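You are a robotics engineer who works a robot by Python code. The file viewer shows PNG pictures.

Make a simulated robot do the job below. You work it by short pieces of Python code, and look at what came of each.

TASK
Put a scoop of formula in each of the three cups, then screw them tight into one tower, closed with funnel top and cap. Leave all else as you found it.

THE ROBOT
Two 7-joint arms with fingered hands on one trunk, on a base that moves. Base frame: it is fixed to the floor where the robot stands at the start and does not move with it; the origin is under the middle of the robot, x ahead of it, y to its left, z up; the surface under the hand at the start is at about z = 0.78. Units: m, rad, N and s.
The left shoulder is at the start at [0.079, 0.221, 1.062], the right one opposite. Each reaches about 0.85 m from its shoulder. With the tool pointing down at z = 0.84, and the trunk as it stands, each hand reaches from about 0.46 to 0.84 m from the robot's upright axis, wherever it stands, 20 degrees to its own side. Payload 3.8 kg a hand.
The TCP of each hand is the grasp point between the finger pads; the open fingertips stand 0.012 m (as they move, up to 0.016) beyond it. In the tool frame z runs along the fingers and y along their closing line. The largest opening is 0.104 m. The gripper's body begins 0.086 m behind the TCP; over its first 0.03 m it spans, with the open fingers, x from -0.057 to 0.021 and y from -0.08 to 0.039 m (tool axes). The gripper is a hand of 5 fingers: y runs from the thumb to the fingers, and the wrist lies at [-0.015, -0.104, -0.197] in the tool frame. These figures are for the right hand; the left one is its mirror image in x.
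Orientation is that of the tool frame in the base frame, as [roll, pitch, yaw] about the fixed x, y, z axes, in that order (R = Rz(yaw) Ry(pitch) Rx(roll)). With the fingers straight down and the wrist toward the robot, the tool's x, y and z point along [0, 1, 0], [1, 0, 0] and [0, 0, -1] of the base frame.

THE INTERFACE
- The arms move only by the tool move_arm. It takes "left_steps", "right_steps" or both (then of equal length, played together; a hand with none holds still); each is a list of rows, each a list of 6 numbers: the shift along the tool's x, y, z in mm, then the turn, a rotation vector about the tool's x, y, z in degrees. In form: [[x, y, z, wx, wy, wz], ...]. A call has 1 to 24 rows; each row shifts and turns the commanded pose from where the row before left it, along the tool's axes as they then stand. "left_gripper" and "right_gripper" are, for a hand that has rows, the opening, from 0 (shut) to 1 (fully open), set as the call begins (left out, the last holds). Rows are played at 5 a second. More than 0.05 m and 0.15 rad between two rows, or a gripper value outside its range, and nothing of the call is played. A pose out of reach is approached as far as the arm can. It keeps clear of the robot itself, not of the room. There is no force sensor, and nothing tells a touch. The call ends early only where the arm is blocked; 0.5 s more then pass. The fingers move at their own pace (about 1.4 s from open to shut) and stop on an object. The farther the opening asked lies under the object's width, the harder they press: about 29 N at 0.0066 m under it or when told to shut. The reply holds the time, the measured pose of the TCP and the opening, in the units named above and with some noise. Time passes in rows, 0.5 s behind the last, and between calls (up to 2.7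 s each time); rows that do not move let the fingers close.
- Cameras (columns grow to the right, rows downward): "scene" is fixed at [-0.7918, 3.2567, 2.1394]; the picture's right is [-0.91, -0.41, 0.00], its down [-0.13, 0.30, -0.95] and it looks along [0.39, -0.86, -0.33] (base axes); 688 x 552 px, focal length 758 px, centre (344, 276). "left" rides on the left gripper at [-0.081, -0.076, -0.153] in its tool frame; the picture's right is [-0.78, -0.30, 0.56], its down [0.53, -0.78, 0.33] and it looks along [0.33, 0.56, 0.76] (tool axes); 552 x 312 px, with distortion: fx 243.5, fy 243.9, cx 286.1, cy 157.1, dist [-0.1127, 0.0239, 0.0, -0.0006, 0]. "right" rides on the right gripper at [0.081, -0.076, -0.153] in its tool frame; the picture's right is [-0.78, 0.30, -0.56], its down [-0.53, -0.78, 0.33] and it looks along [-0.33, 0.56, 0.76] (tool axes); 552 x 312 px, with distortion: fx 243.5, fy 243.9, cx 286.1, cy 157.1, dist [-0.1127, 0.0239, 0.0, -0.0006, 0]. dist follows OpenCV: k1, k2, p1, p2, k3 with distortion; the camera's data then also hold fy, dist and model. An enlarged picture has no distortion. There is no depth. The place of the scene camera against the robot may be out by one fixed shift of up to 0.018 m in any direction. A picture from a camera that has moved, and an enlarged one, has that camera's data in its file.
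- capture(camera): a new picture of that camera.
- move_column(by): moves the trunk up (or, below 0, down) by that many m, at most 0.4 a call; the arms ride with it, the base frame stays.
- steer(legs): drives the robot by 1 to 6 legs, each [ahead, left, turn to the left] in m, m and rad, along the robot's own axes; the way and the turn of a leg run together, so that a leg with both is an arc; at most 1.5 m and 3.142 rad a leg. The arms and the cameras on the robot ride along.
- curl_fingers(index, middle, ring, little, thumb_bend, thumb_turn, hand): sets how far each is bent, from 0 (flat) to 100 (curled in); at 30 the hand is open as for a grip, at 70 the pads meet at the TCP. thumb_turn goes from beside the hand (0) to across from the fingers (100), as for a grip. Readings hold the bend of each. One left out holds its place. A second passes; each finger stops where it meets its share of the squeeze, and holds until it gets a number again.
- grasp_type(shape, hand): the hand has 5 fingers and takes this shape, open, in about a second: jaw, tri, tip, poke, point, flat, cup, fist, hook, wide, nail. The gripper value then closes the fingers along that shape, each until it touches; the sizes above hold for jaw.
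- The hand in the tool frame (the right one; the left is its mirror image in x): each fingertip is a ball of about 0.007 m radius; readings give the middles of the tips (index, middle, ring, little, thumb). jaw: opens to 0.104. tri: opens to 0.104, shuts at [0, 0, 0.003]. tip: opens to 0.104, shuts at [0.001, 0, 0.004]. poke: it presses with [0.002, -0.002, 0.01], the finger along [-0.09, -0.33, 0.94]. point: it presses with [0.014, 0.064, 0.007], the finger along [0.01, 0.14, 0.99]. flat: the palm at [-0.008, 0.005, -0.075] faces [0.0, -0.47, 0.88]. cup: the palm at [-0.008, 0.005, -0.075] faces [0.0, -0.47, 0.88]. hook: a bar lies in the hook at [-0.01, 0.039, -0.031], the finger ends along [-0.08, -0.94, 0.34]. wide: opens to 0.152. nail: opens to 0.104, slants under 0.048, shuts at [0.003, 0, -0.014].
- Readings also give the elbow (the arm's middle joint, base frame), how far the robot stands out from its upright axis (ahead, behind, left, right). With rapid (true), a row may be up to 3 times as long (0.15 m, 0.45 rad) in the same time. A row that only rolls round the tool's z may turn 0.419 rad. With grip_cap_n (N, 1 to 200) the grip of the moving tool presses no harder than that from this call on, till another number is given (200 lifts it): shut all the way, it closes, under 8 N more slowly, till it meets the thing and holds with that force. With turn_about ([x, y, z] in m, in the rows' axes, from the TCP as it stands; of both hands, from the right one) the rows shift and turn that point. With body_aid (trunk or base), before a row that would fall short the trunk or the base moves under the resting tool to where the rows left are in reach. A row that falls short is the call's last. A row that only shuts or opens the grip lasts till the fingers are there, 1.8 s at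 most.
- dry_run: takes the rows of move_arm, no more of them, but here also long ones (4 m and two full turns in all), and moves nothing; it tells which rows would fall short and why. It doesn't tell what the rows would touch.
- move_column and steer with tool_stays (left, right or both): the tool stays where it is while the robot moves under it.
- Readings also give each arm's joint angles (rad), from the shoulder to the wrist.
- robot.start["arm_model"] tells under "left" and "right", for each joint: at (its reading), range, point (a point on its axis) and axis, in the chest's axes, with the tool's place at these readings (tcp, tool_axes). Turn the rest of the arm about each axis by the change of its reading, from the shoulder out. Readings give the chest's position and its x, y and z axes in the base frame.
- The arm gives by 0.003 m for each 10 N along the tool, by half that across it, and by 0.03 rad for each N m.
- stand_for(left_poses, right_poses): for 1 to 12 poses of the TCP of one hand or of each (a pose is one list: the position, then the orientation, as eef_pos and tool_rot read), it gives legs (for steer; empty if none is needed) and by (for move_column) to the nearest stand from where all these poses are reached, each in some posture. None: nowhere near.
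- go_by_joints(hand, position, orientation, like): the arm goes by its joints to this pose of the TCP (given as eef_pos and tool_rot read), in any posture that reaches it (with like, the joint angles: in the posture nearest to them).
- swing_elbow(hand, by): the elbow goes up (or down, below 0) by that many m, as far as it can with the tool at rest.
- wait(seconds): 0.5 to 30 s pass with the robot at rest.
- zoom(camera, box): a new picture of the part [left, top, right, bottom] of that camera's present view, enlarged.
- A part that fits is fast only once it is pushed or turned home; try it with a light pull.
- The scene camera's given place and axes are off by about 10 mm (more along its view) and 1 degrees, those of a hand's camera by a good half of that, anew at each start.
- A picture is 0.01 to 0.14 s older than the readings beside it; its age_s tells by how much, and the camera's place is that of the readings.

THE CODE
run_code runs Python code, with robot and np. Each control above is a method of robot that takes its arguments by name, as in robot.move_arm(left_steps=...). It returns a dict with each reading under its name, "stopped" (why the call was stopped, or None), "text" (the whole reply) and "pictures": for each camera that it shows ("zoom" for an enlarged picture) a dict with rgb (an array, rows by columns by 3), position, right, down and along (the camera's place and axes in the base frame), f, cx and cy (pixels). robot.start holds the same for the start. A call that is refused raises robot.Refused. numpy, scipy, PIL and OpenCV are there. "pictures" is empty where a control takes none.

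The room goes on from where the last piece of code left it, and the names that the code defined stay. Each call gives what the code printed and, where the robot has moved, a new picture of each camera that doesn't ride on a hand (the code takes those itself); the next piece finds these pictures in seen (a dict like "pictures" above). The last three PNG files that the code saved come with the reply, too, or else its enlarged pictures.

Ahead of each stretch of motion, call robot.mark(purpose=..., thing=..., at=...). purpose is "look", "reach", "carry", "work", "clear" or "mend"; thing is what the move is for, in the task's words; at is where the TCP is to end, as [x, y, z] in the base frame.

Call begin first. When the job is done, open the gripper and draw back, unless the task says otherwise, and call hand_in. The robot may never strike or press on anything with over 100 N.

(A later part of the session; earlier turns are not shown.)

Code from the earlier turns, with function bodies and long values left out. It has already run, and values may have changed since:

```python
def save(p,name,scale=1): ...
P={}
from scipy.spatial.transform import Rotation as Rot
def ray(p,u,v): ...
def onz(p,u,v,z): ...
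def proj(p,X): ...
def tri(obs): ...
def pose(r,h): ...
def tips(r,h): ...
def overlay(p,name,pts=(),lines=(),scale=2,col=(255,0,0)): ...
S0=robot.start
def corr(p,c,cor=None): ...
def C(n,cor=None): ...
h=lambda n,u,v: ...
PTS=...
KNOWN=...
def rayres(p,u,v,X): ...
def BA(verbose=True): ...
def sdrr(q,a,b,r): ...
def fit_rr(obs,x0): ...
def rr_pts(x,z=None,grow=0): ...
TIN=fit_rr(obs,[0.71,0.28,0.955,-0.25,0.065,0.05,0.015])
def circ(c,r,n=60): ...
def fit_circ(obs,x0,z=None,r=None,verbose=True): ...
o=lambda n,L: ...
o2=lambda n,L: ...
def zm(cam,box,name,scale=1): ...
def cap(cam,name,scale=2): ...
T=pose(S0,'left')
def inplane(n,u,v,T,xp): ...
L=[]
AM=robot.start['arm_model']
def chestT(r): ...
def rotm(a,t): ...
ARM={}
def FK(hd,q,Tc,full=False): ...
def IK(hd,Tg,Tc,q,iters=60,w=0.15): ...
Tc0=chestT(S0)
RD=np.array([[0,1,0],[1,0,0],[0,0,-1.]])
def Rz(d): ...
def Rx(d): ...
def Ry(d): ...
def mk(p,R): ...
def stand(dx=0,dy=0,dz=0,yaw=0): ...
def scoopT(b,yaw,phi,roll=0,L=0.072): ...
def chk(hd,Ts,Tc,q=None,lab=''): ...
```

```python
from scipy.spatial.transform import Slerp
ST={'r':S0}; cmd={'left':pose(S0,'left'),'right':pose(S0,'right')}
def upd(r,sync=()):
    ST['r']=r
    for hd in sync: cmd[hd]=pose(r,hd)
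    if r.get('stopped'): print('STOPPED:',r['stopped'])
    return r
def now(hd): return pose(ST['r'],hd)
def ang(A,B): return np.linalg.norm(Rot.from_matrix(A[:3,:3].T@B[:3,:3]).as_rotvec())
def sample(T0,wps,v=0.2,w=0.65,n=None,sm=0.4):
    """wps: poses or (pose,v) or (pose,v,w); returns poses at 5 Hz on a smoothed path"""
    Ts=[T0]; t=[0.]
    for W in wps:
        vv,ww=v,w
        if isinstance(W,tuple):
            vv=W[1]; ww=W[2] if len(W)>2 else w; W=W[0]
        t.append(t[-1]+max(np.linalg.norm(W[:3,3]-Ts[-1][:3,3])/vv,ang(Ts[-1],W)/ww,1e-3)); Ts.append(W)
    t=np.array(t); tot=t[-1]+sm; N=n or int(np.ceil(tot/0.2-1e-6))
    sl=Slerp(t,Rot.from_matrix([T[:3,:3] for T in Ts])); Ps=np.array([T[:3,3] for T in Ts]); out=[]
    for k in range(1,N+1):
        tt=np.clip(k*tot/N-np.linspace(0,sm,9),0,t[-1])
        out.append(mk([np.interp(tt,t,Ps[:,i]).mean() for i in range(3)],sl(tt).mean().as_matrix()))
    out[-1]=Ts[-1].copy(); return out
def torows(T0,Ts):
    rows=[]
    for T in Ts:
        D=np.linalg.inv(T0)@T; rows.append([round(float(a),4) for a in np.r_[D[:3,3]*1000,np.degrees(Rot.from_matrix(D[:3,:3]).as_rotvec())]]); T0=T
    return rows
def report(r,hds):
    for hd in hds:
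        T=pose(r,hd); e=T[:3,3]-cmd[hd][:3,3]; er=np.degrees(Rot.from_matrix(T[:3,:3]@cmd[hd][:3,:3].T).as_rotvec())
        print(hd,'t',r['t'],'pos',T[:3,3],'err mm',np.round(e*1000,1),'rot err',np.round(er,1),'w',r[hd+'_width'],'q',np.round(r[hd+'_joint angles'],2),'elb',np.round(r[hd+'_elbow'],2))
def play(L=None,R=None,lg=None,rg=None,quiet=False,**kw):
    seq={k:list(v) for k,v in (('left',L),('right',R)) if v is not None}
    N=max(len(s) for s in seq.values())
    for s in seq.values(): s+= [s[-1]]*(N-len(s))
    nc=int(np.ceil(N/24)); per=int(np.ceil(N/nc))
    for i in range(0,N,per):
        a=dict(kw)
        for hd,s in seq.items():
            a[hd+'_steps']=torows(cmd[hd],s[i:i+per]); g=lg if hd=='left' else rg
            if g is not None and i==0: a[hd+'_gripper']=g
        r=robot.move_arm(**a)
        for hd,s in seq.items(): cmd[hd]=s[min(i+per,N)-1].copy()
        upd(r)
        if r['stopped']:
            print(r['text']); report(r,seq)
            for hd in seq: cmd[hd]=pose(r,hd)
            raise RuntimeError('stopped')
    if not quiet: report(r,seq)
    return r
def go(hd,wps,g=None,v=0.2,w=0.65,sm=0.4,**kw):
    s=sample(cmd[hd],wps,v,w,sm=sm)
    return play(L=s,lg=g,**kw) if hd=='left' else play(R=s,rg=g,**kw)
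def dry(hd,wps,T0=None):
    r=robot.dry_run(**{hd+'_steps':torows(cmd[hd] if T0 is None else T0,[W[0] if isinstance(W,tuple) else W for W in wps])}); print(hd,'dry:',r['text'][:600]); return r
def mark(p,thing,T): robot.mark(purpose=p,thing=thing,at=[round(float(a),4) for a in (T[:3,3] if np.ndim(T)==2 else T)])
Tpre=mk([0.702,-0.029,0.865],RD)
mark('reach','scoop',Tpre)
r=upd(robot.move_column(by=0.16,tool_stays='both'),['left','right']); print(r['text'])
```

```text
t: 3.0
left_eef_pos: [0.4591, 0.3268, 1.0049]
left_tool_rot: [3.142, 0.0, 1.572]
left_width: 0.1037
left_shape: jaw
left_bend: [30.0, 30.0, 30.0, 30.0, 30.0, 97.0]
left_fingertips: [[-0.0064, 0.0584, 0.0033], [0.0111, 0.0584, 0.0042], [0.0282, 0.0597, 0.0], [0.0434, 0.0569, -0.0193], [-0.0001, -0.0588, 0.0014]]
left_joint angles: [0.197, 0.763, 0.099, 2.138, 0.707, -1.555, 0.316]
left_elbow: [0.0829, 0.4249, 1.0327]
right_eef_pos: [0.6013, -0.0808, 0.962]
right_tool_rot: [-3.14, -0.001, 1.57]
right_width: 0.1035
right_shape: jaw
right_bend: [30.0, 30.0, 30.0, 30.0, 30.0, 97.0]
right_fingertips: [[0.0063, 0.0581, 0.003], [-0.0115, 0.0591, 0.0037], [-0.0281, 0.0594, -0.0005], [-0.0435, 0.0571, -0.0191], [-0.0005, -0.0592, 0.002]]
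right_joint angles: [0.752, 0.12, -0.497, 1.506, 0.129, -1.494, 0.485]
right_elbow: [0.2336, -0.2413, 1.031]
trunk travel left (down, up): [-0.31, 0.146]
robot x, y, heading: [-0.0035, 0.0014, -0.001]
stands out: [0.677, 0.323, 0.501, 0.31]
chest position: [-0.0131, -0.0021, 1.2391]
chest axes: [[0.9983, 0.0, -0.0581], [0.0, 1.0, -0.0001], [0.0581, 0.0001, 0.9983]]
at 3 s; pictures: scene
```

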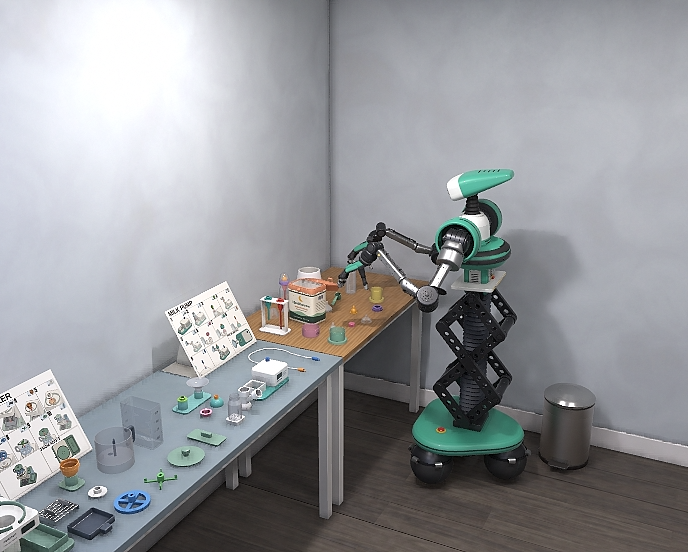

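```python
Tc0=chestT(ST['r']); S1=ST['r']
dry('right',[Tpre,mk([0.702,-0.029,0.806],RD)])
def chk(hd,Ts,Tc,q=None,lab=''):
    q=np.array(ST['r'][hd+'_joint angles']) if q is None else q; out=[]
    for T in Ts:
        q,e,m,pts=IK(hd,T,Tc,q); out.append('%s(m%.2f e%.2f)'%('X' if e>0.003 else 'ok',m,pts[3][2]))
    print(lab,' '.join(out),np.round(q,2)); return q
for st in [(0.07,0,0),(0.09,0.0,0),(0.09,0.04,0)]:
    Tc=stand(*st); print('stand',st)
    q=chk('left',[scoopT([0.69,0.27,0.98],-14.5,90),scoopT([0.69,0.27,0.88],-14.5,90),scoopT([0.77,0.25,0.89],-14.5,50),scoopT([0.77,0.25,1.0],-14.5,20)],Tc,lab='tin')
    for nm,b,yaw in [('pink',[0.629,0.434,0.86],-5),('green',[0.489,0.449,0.875],-15),('yel',[0.521,-0.107,0.88],-55)]:
        chk('left',[scoopT(b,yaw,30,r) for r in [0,35,70,105,140]],Tc,q,lab=nm+' pron %d'%yaw)
    chk('right',[mk([0.702,-0.03,0.80],RD),mk([0.6,0.0,1.0],Rz(20)@RD@Ry(20)),mk([0.56,0.05,1.02],Rz(40)@RD@Ry(42))],Tc,lab='bowl')
    chk('left',[scoopT([0.56,0.05,1.02],-50,22)],Tc,q,lab='ho')
zm('scene',[360,268,400,312],'s_yel')
```

```text
right dry: right hand would fall short: row 2 (row 2: the arm is stretched; short by 0.059 m and 0.0 rad; the last pose is in reach with the trunk moved by -0.15 m; with body_aid the robot looks for a place from which the rows are in reach)
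right fingertips at the last pose, as now bent (base frame): [[0.76, -0.022, 0.804], [0.761, -0.039, 0.803], [0.761, -0.056, 0.807], [0.759, -0.071, 0.826], [0.643, -0.028, 0.805]]
stand (0.07, 0, 0)
tin ok(m0.70 e1.14) ok(m0.94 e1.12) ok(m1.00 e1.06) ok(m0.94 e1.00) [ 0.22  0.56 -0.18  1.57  0.18  0.25  0.42]
pink pron -5 ok(m0.84 e1.02) ok(m0.91 e1.07) ok(m1.05 e1.12) ok(m1.10 e1.16) ok(m0.94 e1.18) [ 0.33  1.42 -0.62  1.57 -1.16  0.8   0.17]
green pron -15 ok(m0.50 e1.03) ok(m0.69 e1.02) ok(m0.62 e1.05) ok(m0.59 e1.07) ok(m0.58 e1.08) [-0.57  0.84  0.71  1.82 -1.53  1.41 -0.04]
yel pron -55 ok(m0.67 e0.99) ok(m0.75 e1.04) ok(m0.77 e1.08) ok(m0.73 e1.10) ok(m0.63 e1.13) [ 1.15  0.66 -1.46  1.88 -1.66  0.93  0.62]
bowl ok(m0.50 e1.06) ok(m0.80 e1.10) ok(m0.87 e1.09) [ 0.99  0.47 -0.91  1.51  1.56 -1.08  0.26]
ho ok(m0.43 e1.07) [-0.02  0.99 -0.39  2.09  0.24  0.4   0.63]
stand (0.09, 0.0, 0)
tin ok(m0.69 e1.14) ok(m0.94 e1.12) ok(m0.91 e1.06) ok(m0.86 e0.99) [ 0.14  0.54 -0.11  1.65  0.04  0.23  0.53]
pink pron -5 ok(m0.78 e1.01) ok(m0.82 e1.05) ok(m0.88 e1.10) ok(m0.94 e1.15) ok(m0.87 e1.20) [ 0.02  1.48 -0.36  1.64 -1.1   0.74  0.15]
green pron -15 ok(m0.51 e1.02) ok(m0.67 e1.01) ok(m0.58 e1.05) ok(m0.55 e1.07) ok(m0.54 e1.07) [-0.61  0.77  0.77  1.86 -1.55  1.45 -0.06]
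yel pron -55 ok(m0.62 e0.98) ok(m0.69 e1.03) ok(m0.70 e1.07) ok(m0.65 e1.10) ok(m0.56 e1.12) [ 1.12  0.69 -1.46  1.96 -1.71  0.94  0.67]
bowl ok(m0.55 e1.04) ok(m0.71 e1.09) ok(m0.90 e1.09) [ 0.96  0.51 -0.91  1.61  1.53 -1.06  0.31]
ho ok(m0.36 e1.06) [-0.15  0.96 -0.28  2.15  0.12  0.4   0.7 ]
stand (0.09, 0.04, 0)
tin ok(m0.68 e1.14) ok(m0.93 e1.12) ok(m0.87 e1.05) ok(m0.79 e0.97) [ 0.14  0.39 -0.09  1.69 -0.31  0.18  0.73]
pink pron -5 ok(m0.79 e0.99) ok(m0.82 e1.02) ok(m0.86 e1.06) ok(m0.90 e1.11) ok(m0.76 e1.19) [-0.04  1.43 -0.27  1.75 -1.28  0.73  0.33]
green pron -15 ok(m0.51 e1.01) ok(m0.65 e1.00) ok(m0.62 e1.03) ok(m0.57 e1.05) ok(m0.52 e1.06) [-0.62  0.72  0.73  1.99 -1.61  1.43  0.03]
yel pron -55 ok(m0.66 e0.97) ok(m0.72 e1.01) ok(m0.73 e1.05) ok(m0.70 e1.09) ok(m0.62 e1.12) [ 1.15  0.56 -1.49  1.89 -1.76  0.93  0.75]
bowl ok(m0.62 e1.03) ok(m0.67 e1.09) ok(m0.87 e1.08) [ 0.91  0.59 -0.84  1.64  1.58 -1.11  0.25]
ho ok(m0.35 e1.02) [-0.1   0.8  -0.33  2.17 -0.2   0.3   0.91]
at 3 s; pictures: scene, s_yel.png
```

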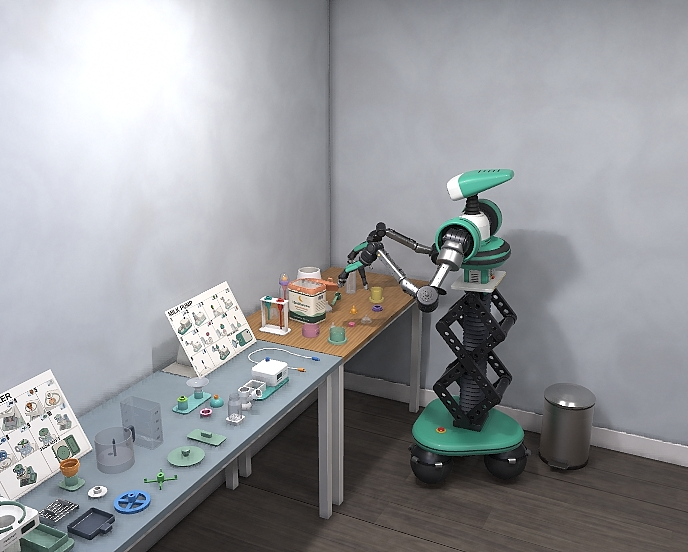

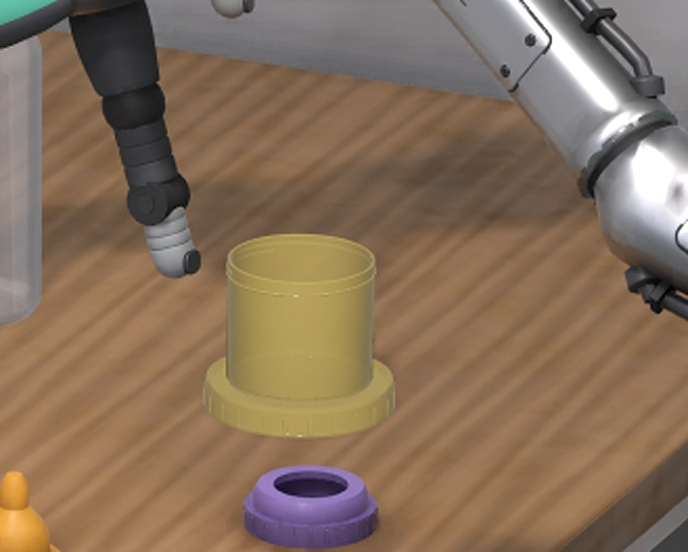

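```python
mark('reach','scoop',Tpre)
r=upd(robot.steer(legs=[[0.09,0,0]]),['left','right']); print(r['text'])
cap('left','l1'); cap('right','r1')
zm('left',[240,0,420,130],'l1a',2)
```

```text
t: 4.6
left_eef_pos: [0.5485, 0.3269, 1.0067]
left_tool_rot: [3.138, 0.0, 1.572]
left_width: 0.1037
left_shape: jaw
left_bend: [30.0, 30.0, 30.0, 30.0, 30.0, 97.0]
left_fingertips: [[-0.0064, 0.0584, 0.0033], [0.0111, 0.0584, 0.0042], [0.0282, 0.0597, 0.0], [0.0434, 0.0569, -0.0193], [-0.0001, -0.0588, 0.0014]]
left_joint angles: [0.199, 0.764, 0.101, 2.14, 0.709, -1.557, 0.316]
left_elbow: [0.1764, 0.4247, 1.0358]
right_eef_pos: [0.6904, -0.079, 0.9642]
right_tool_rot: [3.14, -0.001, 1.57]
right_width: 0.1035
right_shape: jaw
right_bend: [30.0, 30.0, 30.0, 30.0, 30.0, 97.0]
right_fingertips: [[0.0063, 0.0581, 0.003], [-0.0115, 0.0591, 0.0037], [-0.0281, 0.0594, -0.0005], [-0.0435, 0.0571, -0.0191], [-0.0005, -0.0592, 0.002]]
right_joint angles: [0.754, 0.12, -0.496, 1.508, 0.131, -1.496, 0.483]
right_elbow: [0.3236, -0.243, 1.031]
trunk travel left (down, up): [-0.31, 0.147]
robot x, y, heading: [0.0917, -0.0041, 0.001]
stands out: [0.676, 0.363, 0.501, 0.31]
chest position: [0.0748, -0.0007, 1.238]
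chest axes: [[0.9984, 0.0, -0.0565], [0.0, 1.0, -0.0001], [0.0565, 0.0001, 0.9984]]
at 5 s; pictures: scene, l1.png, r1.png, l1a.png
```

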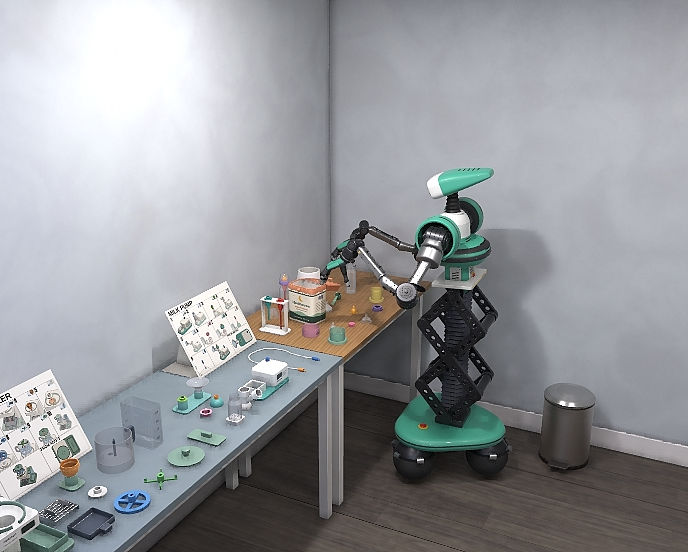

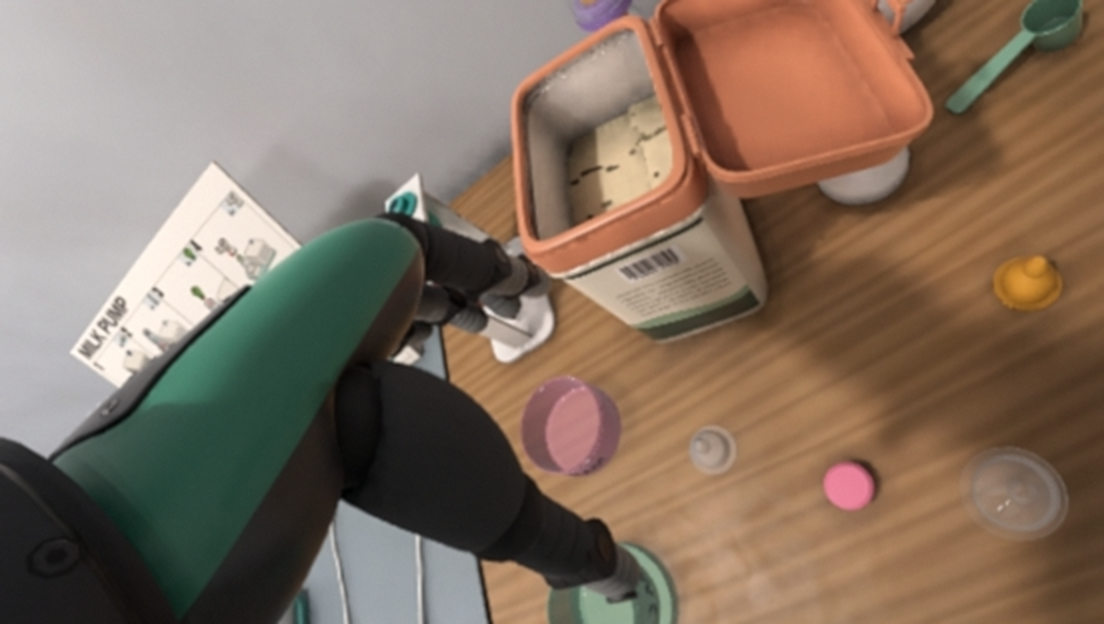

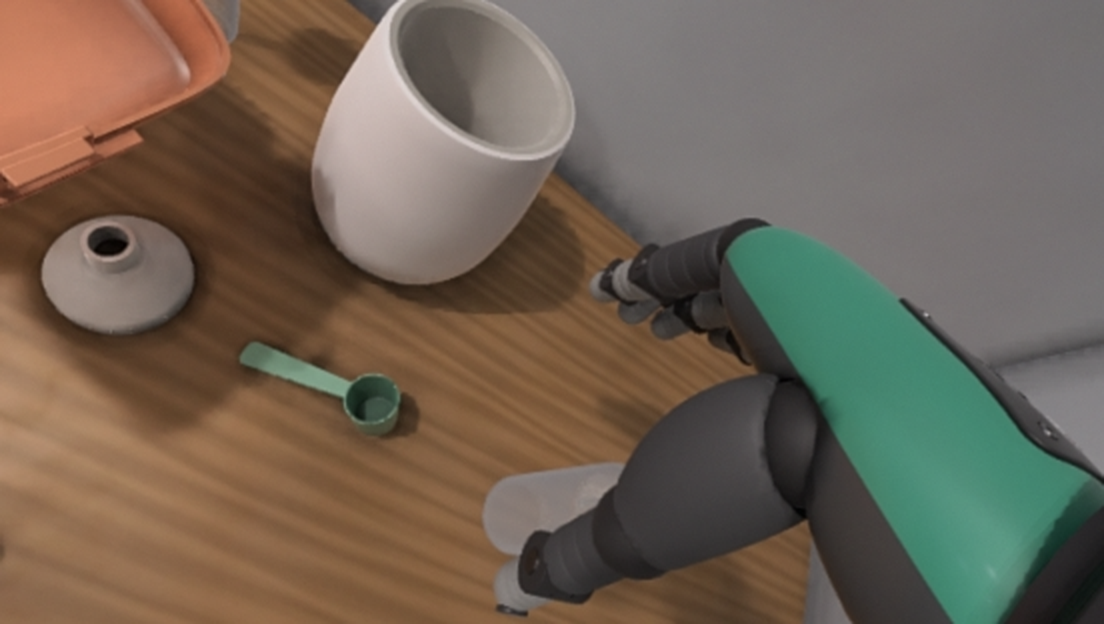

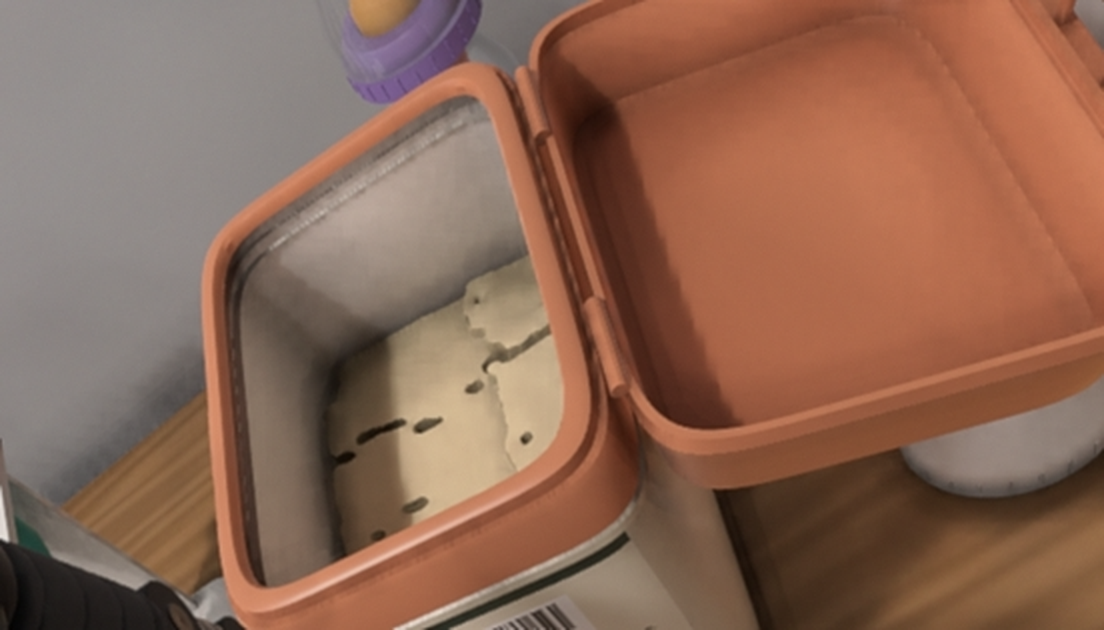

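```python
zm('left',[465,0,552,62],'l1b',2)
zm('right',[112,160,212,225],'r1a',2)
zm('right',[0,55,110,175],'r1b',2)
```

```text
at 5 s; pictures: l1b.png, r1a.png, r1b.png
```

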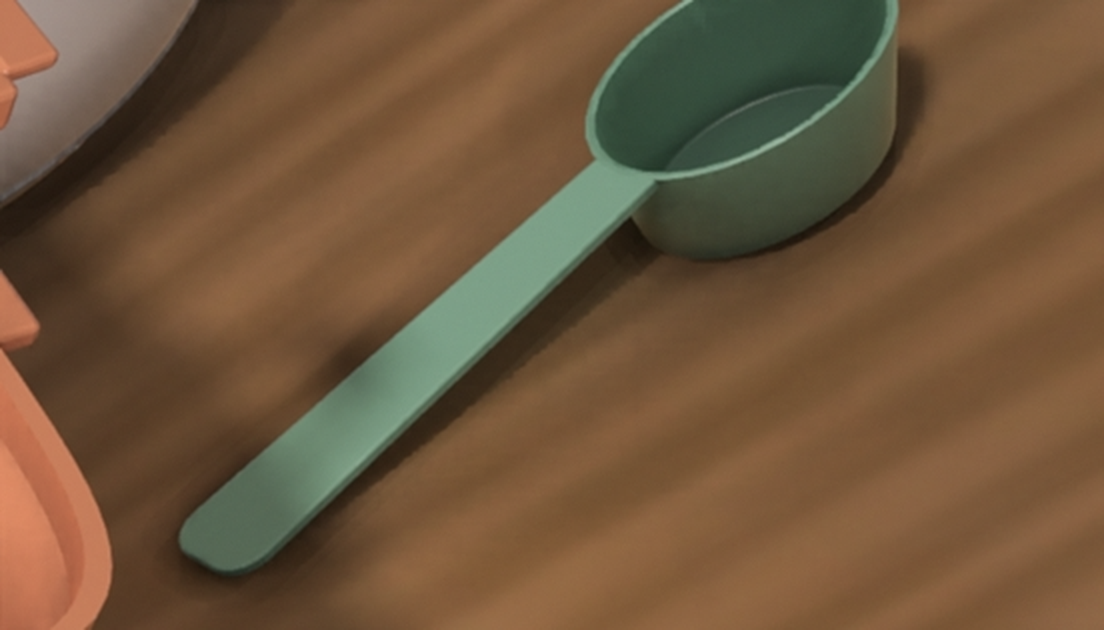

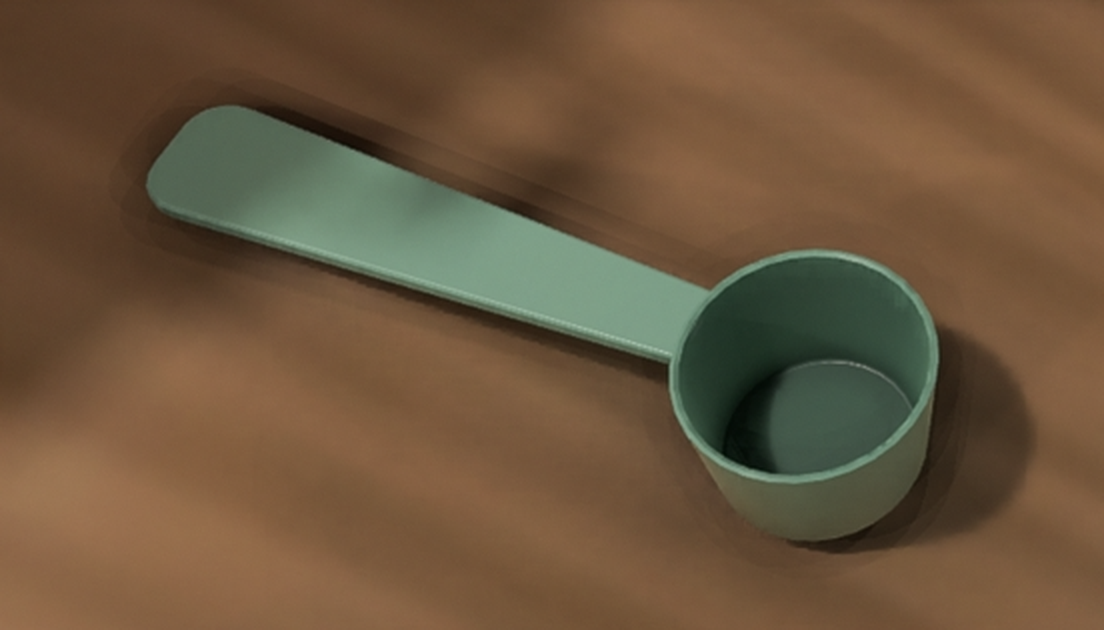

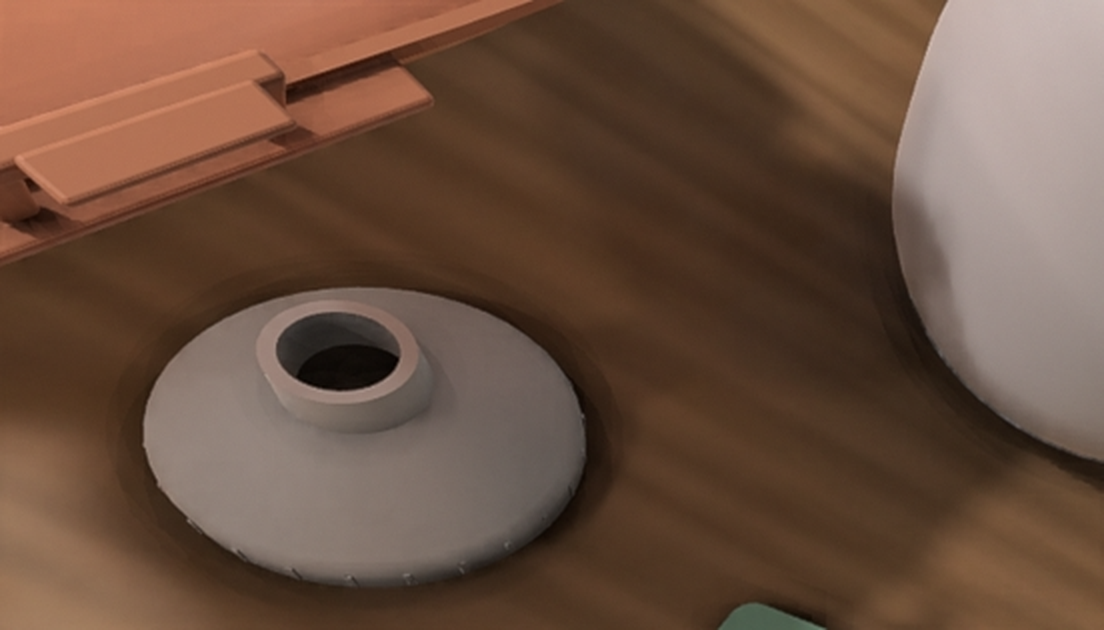

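```python
zm('left',[250,180,380,250],'l1c',2)
zm('left',[400,215,460,265],'l1d',1)
zm('left',[280,105,390,175],'l1e',2)
```

```text
at 5 s; pictures: l1c.png, l1d.png, l1e.png
```

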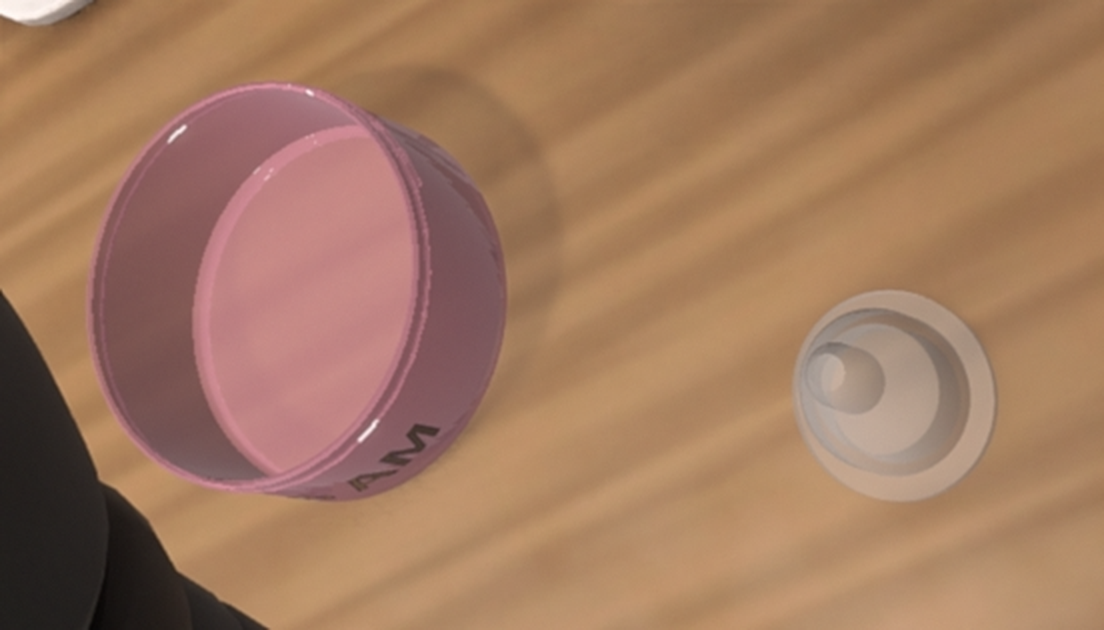

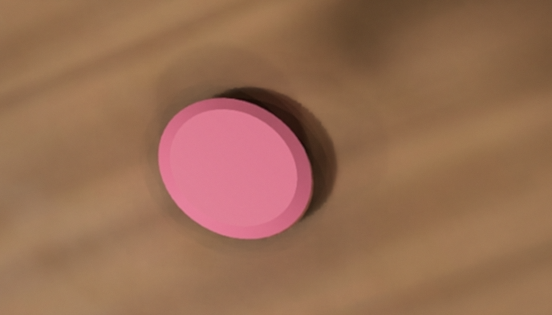

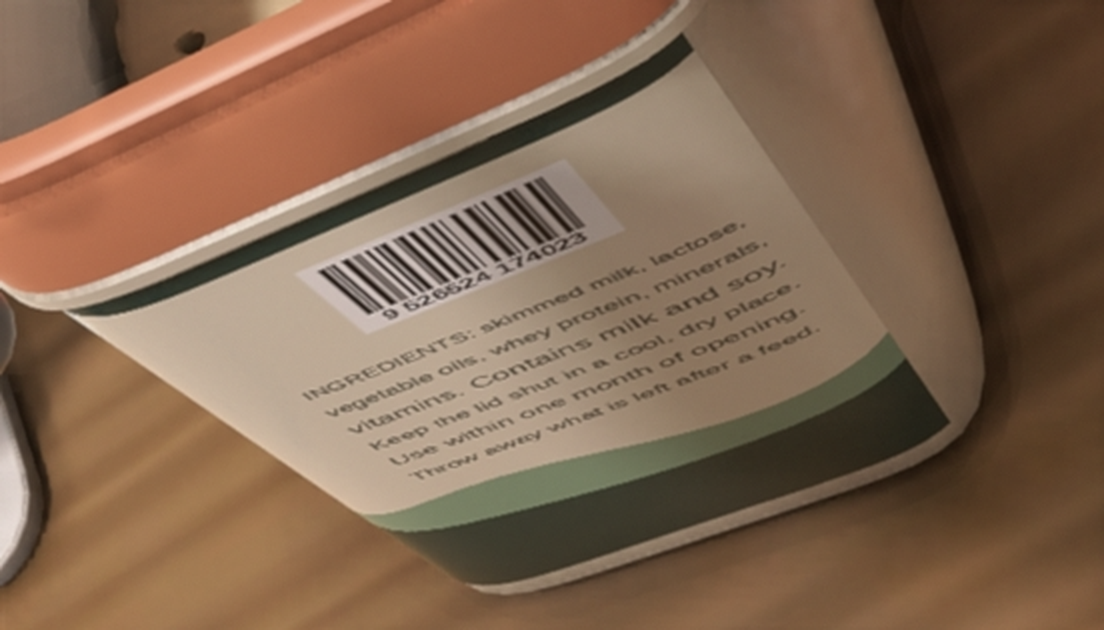

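```python
PTS['bTL'].append(h('l1e',296,274)); PTS['bTR'].append(h('l1e',564,159)); PTS['bBR'].append(h('l1e',624,224)); PTS['bBL'].append(h('l1e',364,335))
PTS['hend']=[h('z14',1052,601),h('z11',212,156),h('r1a',175,141),h('l1b',203,561)]
PTS['spout']=[h('z12',560,175),h('r1b',338,351),h('z14',922,539)]
PTS['cap'].append(('l1d',233,167))
PTS['latF'].append(h('r1b',261,54))
PTS['bowl'].append(h('r1a',804,367))
PTS['gteat'].append(h('l1c',829,372))
PTS['tabF']=[h('z16',966,174),h('r1b',433,99)]
PTS['junc1']=[h('l1b',596,160),h('r1a',709,290),h('z11',672,296),h('z14',1119,434)]
PTS['junc2']=[h('l1b',654,179),h('r1a',670,353),h('z11',647,344),h('z14',1152,436)]
PTS['p1']=[h('z10',631,341),h('l1a',474,387)]
PTS['p2']=[h('z10',568,395),h('l1a',427,425)]
PTS['p3']=[h('z10',637,230),h('l1a',477,301)]
PTS['teat'].append(h('l1',1038,266))
XP=BA()
obs=[h('z14',*q) for q in [(233,183),(330,142),(420,110),(455,106),(640,150),(830,192),(868,210),(790,250),(700,289),(655,294),(450,248),(260,203)]]
obs+=[h('z10',*q) for q in [(290,190),(310,140),(400,62),(470,5),(643,10),(670,130),(693,250),(680,315),(640,358),(500,447),(340,545),(310,540),(298,380)]]
obs+=o2('l1a',[(227,280),(242,238),(340,165),(440,101),(470,96),(490,112),(525,240),(563,395),(553,440),(520,470),(400,530),(285,584),(255,580),(238,420)])
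TIN=fit_rr(obs,TIN)
```

```text
bTL [0.6493 0.306  0.9255] [np.float64(0.1), np.float64(0.5), np.float64(0.5)]
bTR [0.6401 0.2678 0.9242] [np.float64(0.3), np.float64(0.3), np.float64(0.0)]
bBR [0.6407 0.2679 0.9024] [np.float64(0.5), np.float64(0.3), np.float64(0.4)]
bBL [0.6496 0.3071 0.9029] [np.float64(0.4), np.float64(0.1), np.float64(0.3)]
hend [0.6953 0.0489 0.7882] [np.float64(0.1), np.float64(0.7), np.float64(0.9), np.float64(0.4)]
spout [0.6966 0.1234 0.8309] [np.float64(1.4), np.float64(0.4), np.float64(0.7)]
teat [0.5584 0.1005 0.8187] [np.float64(0.4), np.float64(0.7), np.float64(1.0), np.float64(2.7)]
cap [0.4998 0.2626 0.7984] [np.float64(0.5), np.float64(0.2), np.float64(0.4)]
latN [0.666  0.1063 0.9457] [np.float64(0.1), np.float64(0.1)]
latF [0.6917 0.1011 0.9448] [np.float64(0.4), np.float64(0.4), np.float64(1.0)]
rack [0.7325 0.4355 0.9364] [np.float64(0.2), np.float64(0.2)]
bowl [ 0.6991 -0.026   0.8168] [np.float64(0.4), np.float64(0.6), np.float64(1.3)]
gteat [0.5616 0.3344 0.8197] [np.float64(0.7), np.float64(1.9), np.float64(0.6)]
tabF [0.7048 0.0962 0.9286] [np.float64(0.2), np.float64(0.2)]
junc1 [ 0.7033 -0.0117  0.8117] [np.float64(0.1), np.float64(1.2), np.float64(0.4), np.float64(0.5)]
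junc2 [ 0.6941 -0.0122  0.8123] [np.float64(0.1), np.float64(1.1), np.float64(0.5), np.float64(0.5)]
p1 [0.748  0.2617 0.9001] [np.float64(0.0), np.float64(0.0)]
p2 [0.7457 0.2808 0.9019] [np.float64(0.0), np.float64(0.0)]
p3 [0.7778 0.2461 0.9023] [np.float64(0.2), np.float64(0.2)]
{'scene': array([-0.0052,  0.0159,  0.0024,  0.0093,  0.0077,  0.0099]), 'left': array([ 0.0051,  0.0002,  0.0039, -0.0002,  0.0037, -0.0008]), 'right': array([-0.0022, -0.0017,  0.0121, -0.0037, -0.0101, -0.0058])}
[np.float64(0.7), np.float64(1.3), np.float64(2.1), np.float64(2.1), np.float64(1.7), np.float64(1.8), np.float64(0.8), np.float64(4.3), np.float64(1.2), np.float64(2.2), np.float64(2.5), np.float64(3.0)]
[ 0.722   0.2724  0.965  -0.2483  0.0694  0.0461  0.0167] [-0.5 -1.1 -2.  -3.1 -4.1 -2.3 -0.   0.8  1.2 -0.4 -1.7 -0.4  0.3  0.7 -0.2  0.4  0.2  0.6  0.2 -0.7 -1.8 -2.1 -1.1  0.1 -0.  -0.1  1.8  1.3 -0.5
 -0.9  0.3  0.6  0.2  1.2  0.5  0.4  0.4  1.1 -0.6]
at 5 s; pictures: none, as the robot has not moved
```

```python
for n in ['r1','r1a','r1b','l1','l1a','l1b']: print(n,P[n]['position'],P[n]['along'])
Tpre=mk([0.700,-0.028,0.848],RD)
dry('right',[Tpre,mk([0.700,-0.028,0.808],RD)])
mark('reach','scoop',Tpre)
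r=upd(robot.grasp_type(shape='tri',hand='right'))
print(r['right_bend'],r['right_fingertips'])
r=go('right',[mk([0.698,-0.035,0.91],RD),Tpre],g=0.52,v=0.15)
print(r['right_bend'],r['right_fingertips'])
cap('right','r2'); zm('right',[200,130,350,260],'r2a',2); zm('scene',[325,270,365,310],'s2',1)
```

```text
r1 [0.613  0.0012 1.1157] [ 0.5565 -0.3332 -0.7612]
r1a [0.613  0.0012 1.1157] [ 0.5565 -0.3332 -0.7612]
r1b [0.613  0.0012 1.1157] [ 0.5565 -0.3332 -0.7612]
l1 [0.4726 0.2457 1.1594] [ 0.5573  0.3343 -0.76  ]
l1a [0.4726 0.2457 1.1594] [ 0.5573  0.3343 -0.76  ]
l1b [0.4726 0.2457 1.1594] [ 0.5573  0.3343 -0.76  ]
right dry: every row is in reach
right fingertips at the last pose, as now bent (base frame): [[0.76, -0.023, 0.803], [0.761, -0.04, 0.802], [0.761, -0.057, 0.806], [0.759, -0.072, 0.825], [0.643, -0.029, 0.805]]
[31.0, 30.0, 92.0, 92.0, 30.0, 97.0] [[0.0091, 0.0581, 0.0029], [-0.0092, 0.0587, 0.0041], [-0.0255, -0.0072, -0.0496], [-0.0363, -0.0086, -0.0565], [-0.0005, -0.0592, 0.002]]
right t 7.3 pos [ 0.702  -0.028   0.8461] err mm [ 2.   0.  -1.9] rot err [ 0.1  0.1 -0. ] w 0.0534 q [ 0.78  0.1  -0.75  1.19  0.13 -1.18  0.7 ] elb [ 0.33 -0.23  1.03]
[49.0, 49.0, 95.0, 96.0, 50.0, 100.0] [[0.0087, 0.0334, 0.0039], [-0.0092, 0.0341, 0.0044], [-0.0256, -0.0072, -0.0551], [-0.037, -0.0074, -0.0623], [0.0006, -0.0349, 0.0032]]
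at 7 s; pictures: scene, r2.png, r2a.png, s2.png
```

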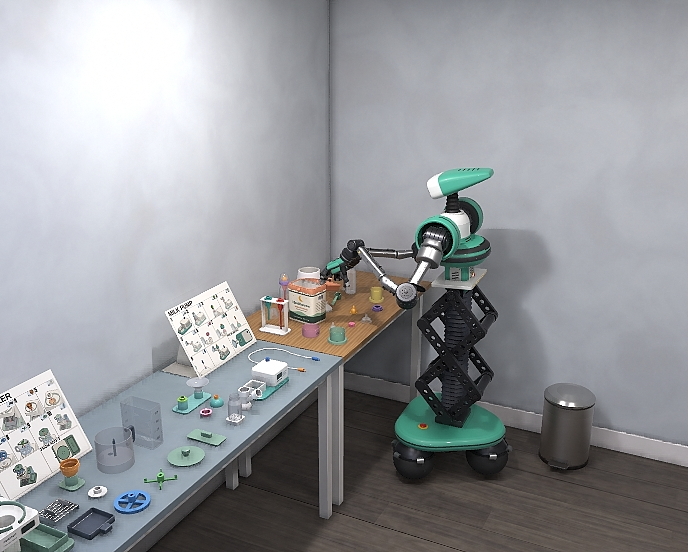

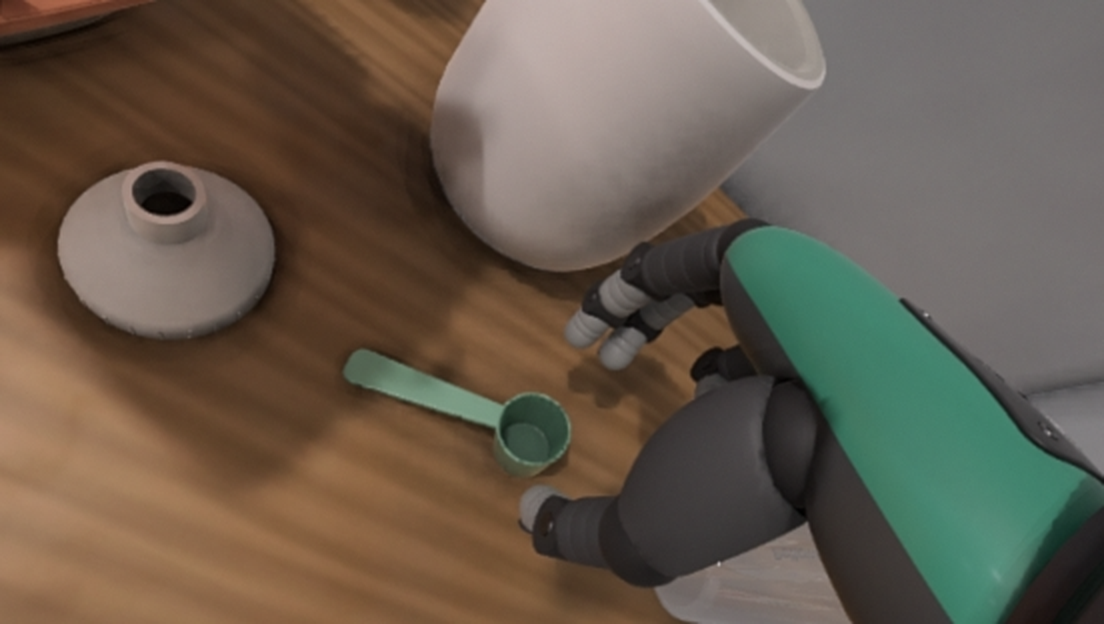

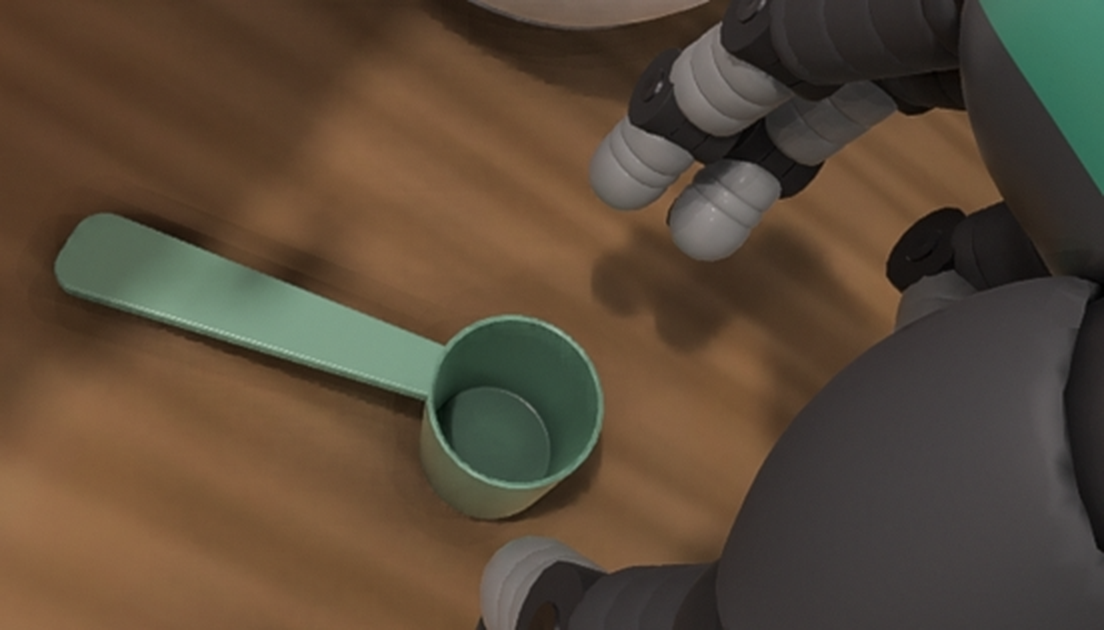

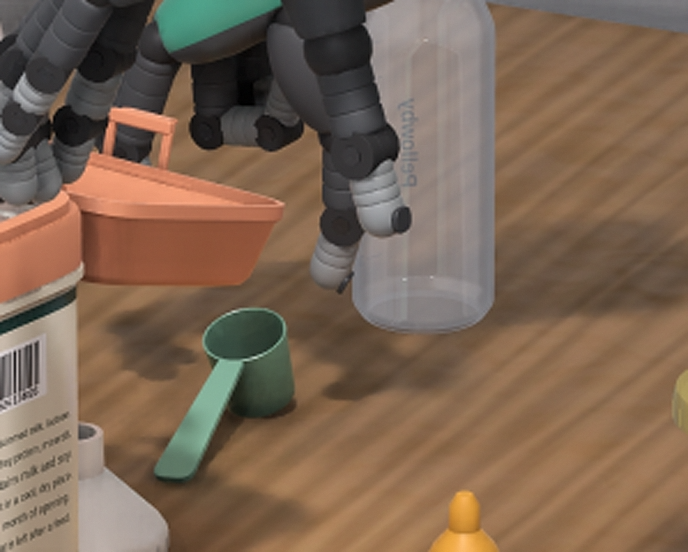

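```python
z=robot.capture(camera='right'); print([k for k in z.keys()])
tr2=tips(ST['r'],'right')
KNOWN+=[(tr2[0],h('r2a',626,175),.001),(tr2[1],h('r2a',706,222),.001),(tr2[4],('s2',331,268),.001)]
KNOWN=[k for k in KNOWN if not(k[1][0] in('l0','r0') and k[1][2]>280)]
PTS['hend'].append(h('r2a',72,242)); PTS['bowl'].append(h('r2a',514,402)); PTS['junc1'].append(h('r2a',444,345)); PTS['junc2'].append(h('r2a',426,395)); PTS['spout'].append(h('r2',164,193))
XP=BA()
```

```text
['stopped', 'text', 'taken', 'pictures']
bTL [0.6501 0.3061 0.9243] [np.float64(0.1), np.float64(0.5), np.float64(0.6)]
bTR [0.641  0.2678 0.9228] [np.float64(0.3), np.float64(0.4), np.float64(0.1)]
bBR [0.6416 0.2679 0.9009] [np.float64(0.5), np.float64(0.4), np.float64(0.4)]
bBL [0.6504 0.3072 0.9016] [np.float64(0.4), np.float64(0.2), np.float64(0.1)]
hend [0.6977 0.0469 0.7849] [np.float64(0.1), np.float64(0.9), np.float64(1.5), np.float64(0.7), np.float64(0.6)]
spout [0.6986 0.122  0.8283] [np.float64(1.6), np.float64(1.0), np.float64(0.8), np.float64(0.8)]
teat [0.5597 0.0993 0.8162] [np.float64(0.3), np.float64(0.6), np.float64(0.7), np.float64(3.1)]
cap [0.5002 0.2624 0.7969] [np.float64(0.5), np.float64(0.1), np.float64(0.5)]
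latN [0.6678 0.1055 0.9437] [np.float64(0.2), np.float64(0.2)]
latF [0.6934 0.1005 0.9428] [np.float64(0.3), np.float64(0.8), np.float64(1.4)]
rack [0.7332 0.436  0.9354] [np.float64(0.2), np.float64(0.2)]
bowl [ 0.7017 -0.0282  0.8133] [np.float64(0.3), np.float64(1.1), np.float64(2.1), np.float64(0.5)]
gteat [0.5621 0.3344 0.8183] [np.float64(0.8), np.float64(1.8), np.float64(0.5)]
tabF [0.7055 0.0944 0.9284] [np.float64(0.3), np.float64(0.3)]
junc1 [ 0.7059 -0.0139  0.8083] [np.float64(0.2), np.float64(2.0), np.float64(0.7), np.float64(0.3), np.float64(0.4)]
junc2 [ 0.6966 -0.0144  0.809 ] [np.float64(0.3), np.float64(1.8), np.float64(0.9), np.float64(0.5), np.float64(0.4)]
p1 [0.7479 0.2617 0.8998] [np.float64(0.0), np.float64(0.0)]
p2 [0.7457 0.2809 0.9015] [np.float64(0.1), np.float64(0.1)]
p3 [0.7776 0.2462 0.9021] [np.float64(0.2), np.float64(0.2)]
{'scene': array([ 0.0016,  0.0044, -0.0022,  0.0058,  0.0055,  0.0085]), 'left': array([ 0.0056,  0.0004,  0.0044, -0.0001,  0.0033, -0.0022]), 'right': array([-0.0011, -0.0015,  0.0128, -0.0035, -0.0065, -0.0085])}
[np.float64(0.7), np.float64(1.5), np.float64(1.4), np.float64(1.6), np.float64(1.5), np.float64(1.7), np.float64(0.7), np.float64(0.6), np.float64(0.4), np.float64(0.9), np.float64(1.0), np.float64(0.6), np.float64(1.6)]
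at 7 s; pictures: none, as the robot has not moved
```

```python
cmd['right']=now('right'); cmd['right'][:3,:3]=RD
Tbowl=mk([0.702,-0.032,0.807],Rz(3)@RD)
mark('reach','scoop',Tbowl)
r=go('right',[Tbowl],v=0.08)
r=play(R=[Tbowl],rg=0.0,grip_cap_n=15)
print(r['right_bend'],r['right_fingertips'])
cap('right','r3'); zm('right',[180,130,330,260],'r3a',2); zm('scene',[325,270,365,310],'s3',1)
```

```text
right t 8.7 pos [ 0.7037 -0.0318  0.808 ] err mm [1.7 0.2 1. ] rot err [-0.1  0.2 -0.2] w 0.0534 q [ 0.76  0.1  -0.79  1.09  0.16 -1.05  0.67] elb [ 0.32 -0.23  1.03]
right t 10.4 pos [ 0.7036 -0.0317  0.808 ] err mm [1.6 0.3 1. ] rot err [-0.1  0.2 -0.2] w 0.0198 q [ 0.76  0.1  -0.79  1.1   0.16 -1.05  0.67] elb [ 0.32 -0.23  1.03]
[63.0, 62.0, 96.0, 97.0, 60.0, 100.0] [[0.0092, 0.0153, 0.0045], [-0.0096, 0.0174, 0.0045], [-0.0248, -0.0069, -0.0573], [-0.0364, -0.0086, -0.0619], [-0.0003, -0.0208, 0.003]]
at 10 s; pictures: scene, r3.png, r3a.png, s3.png
```

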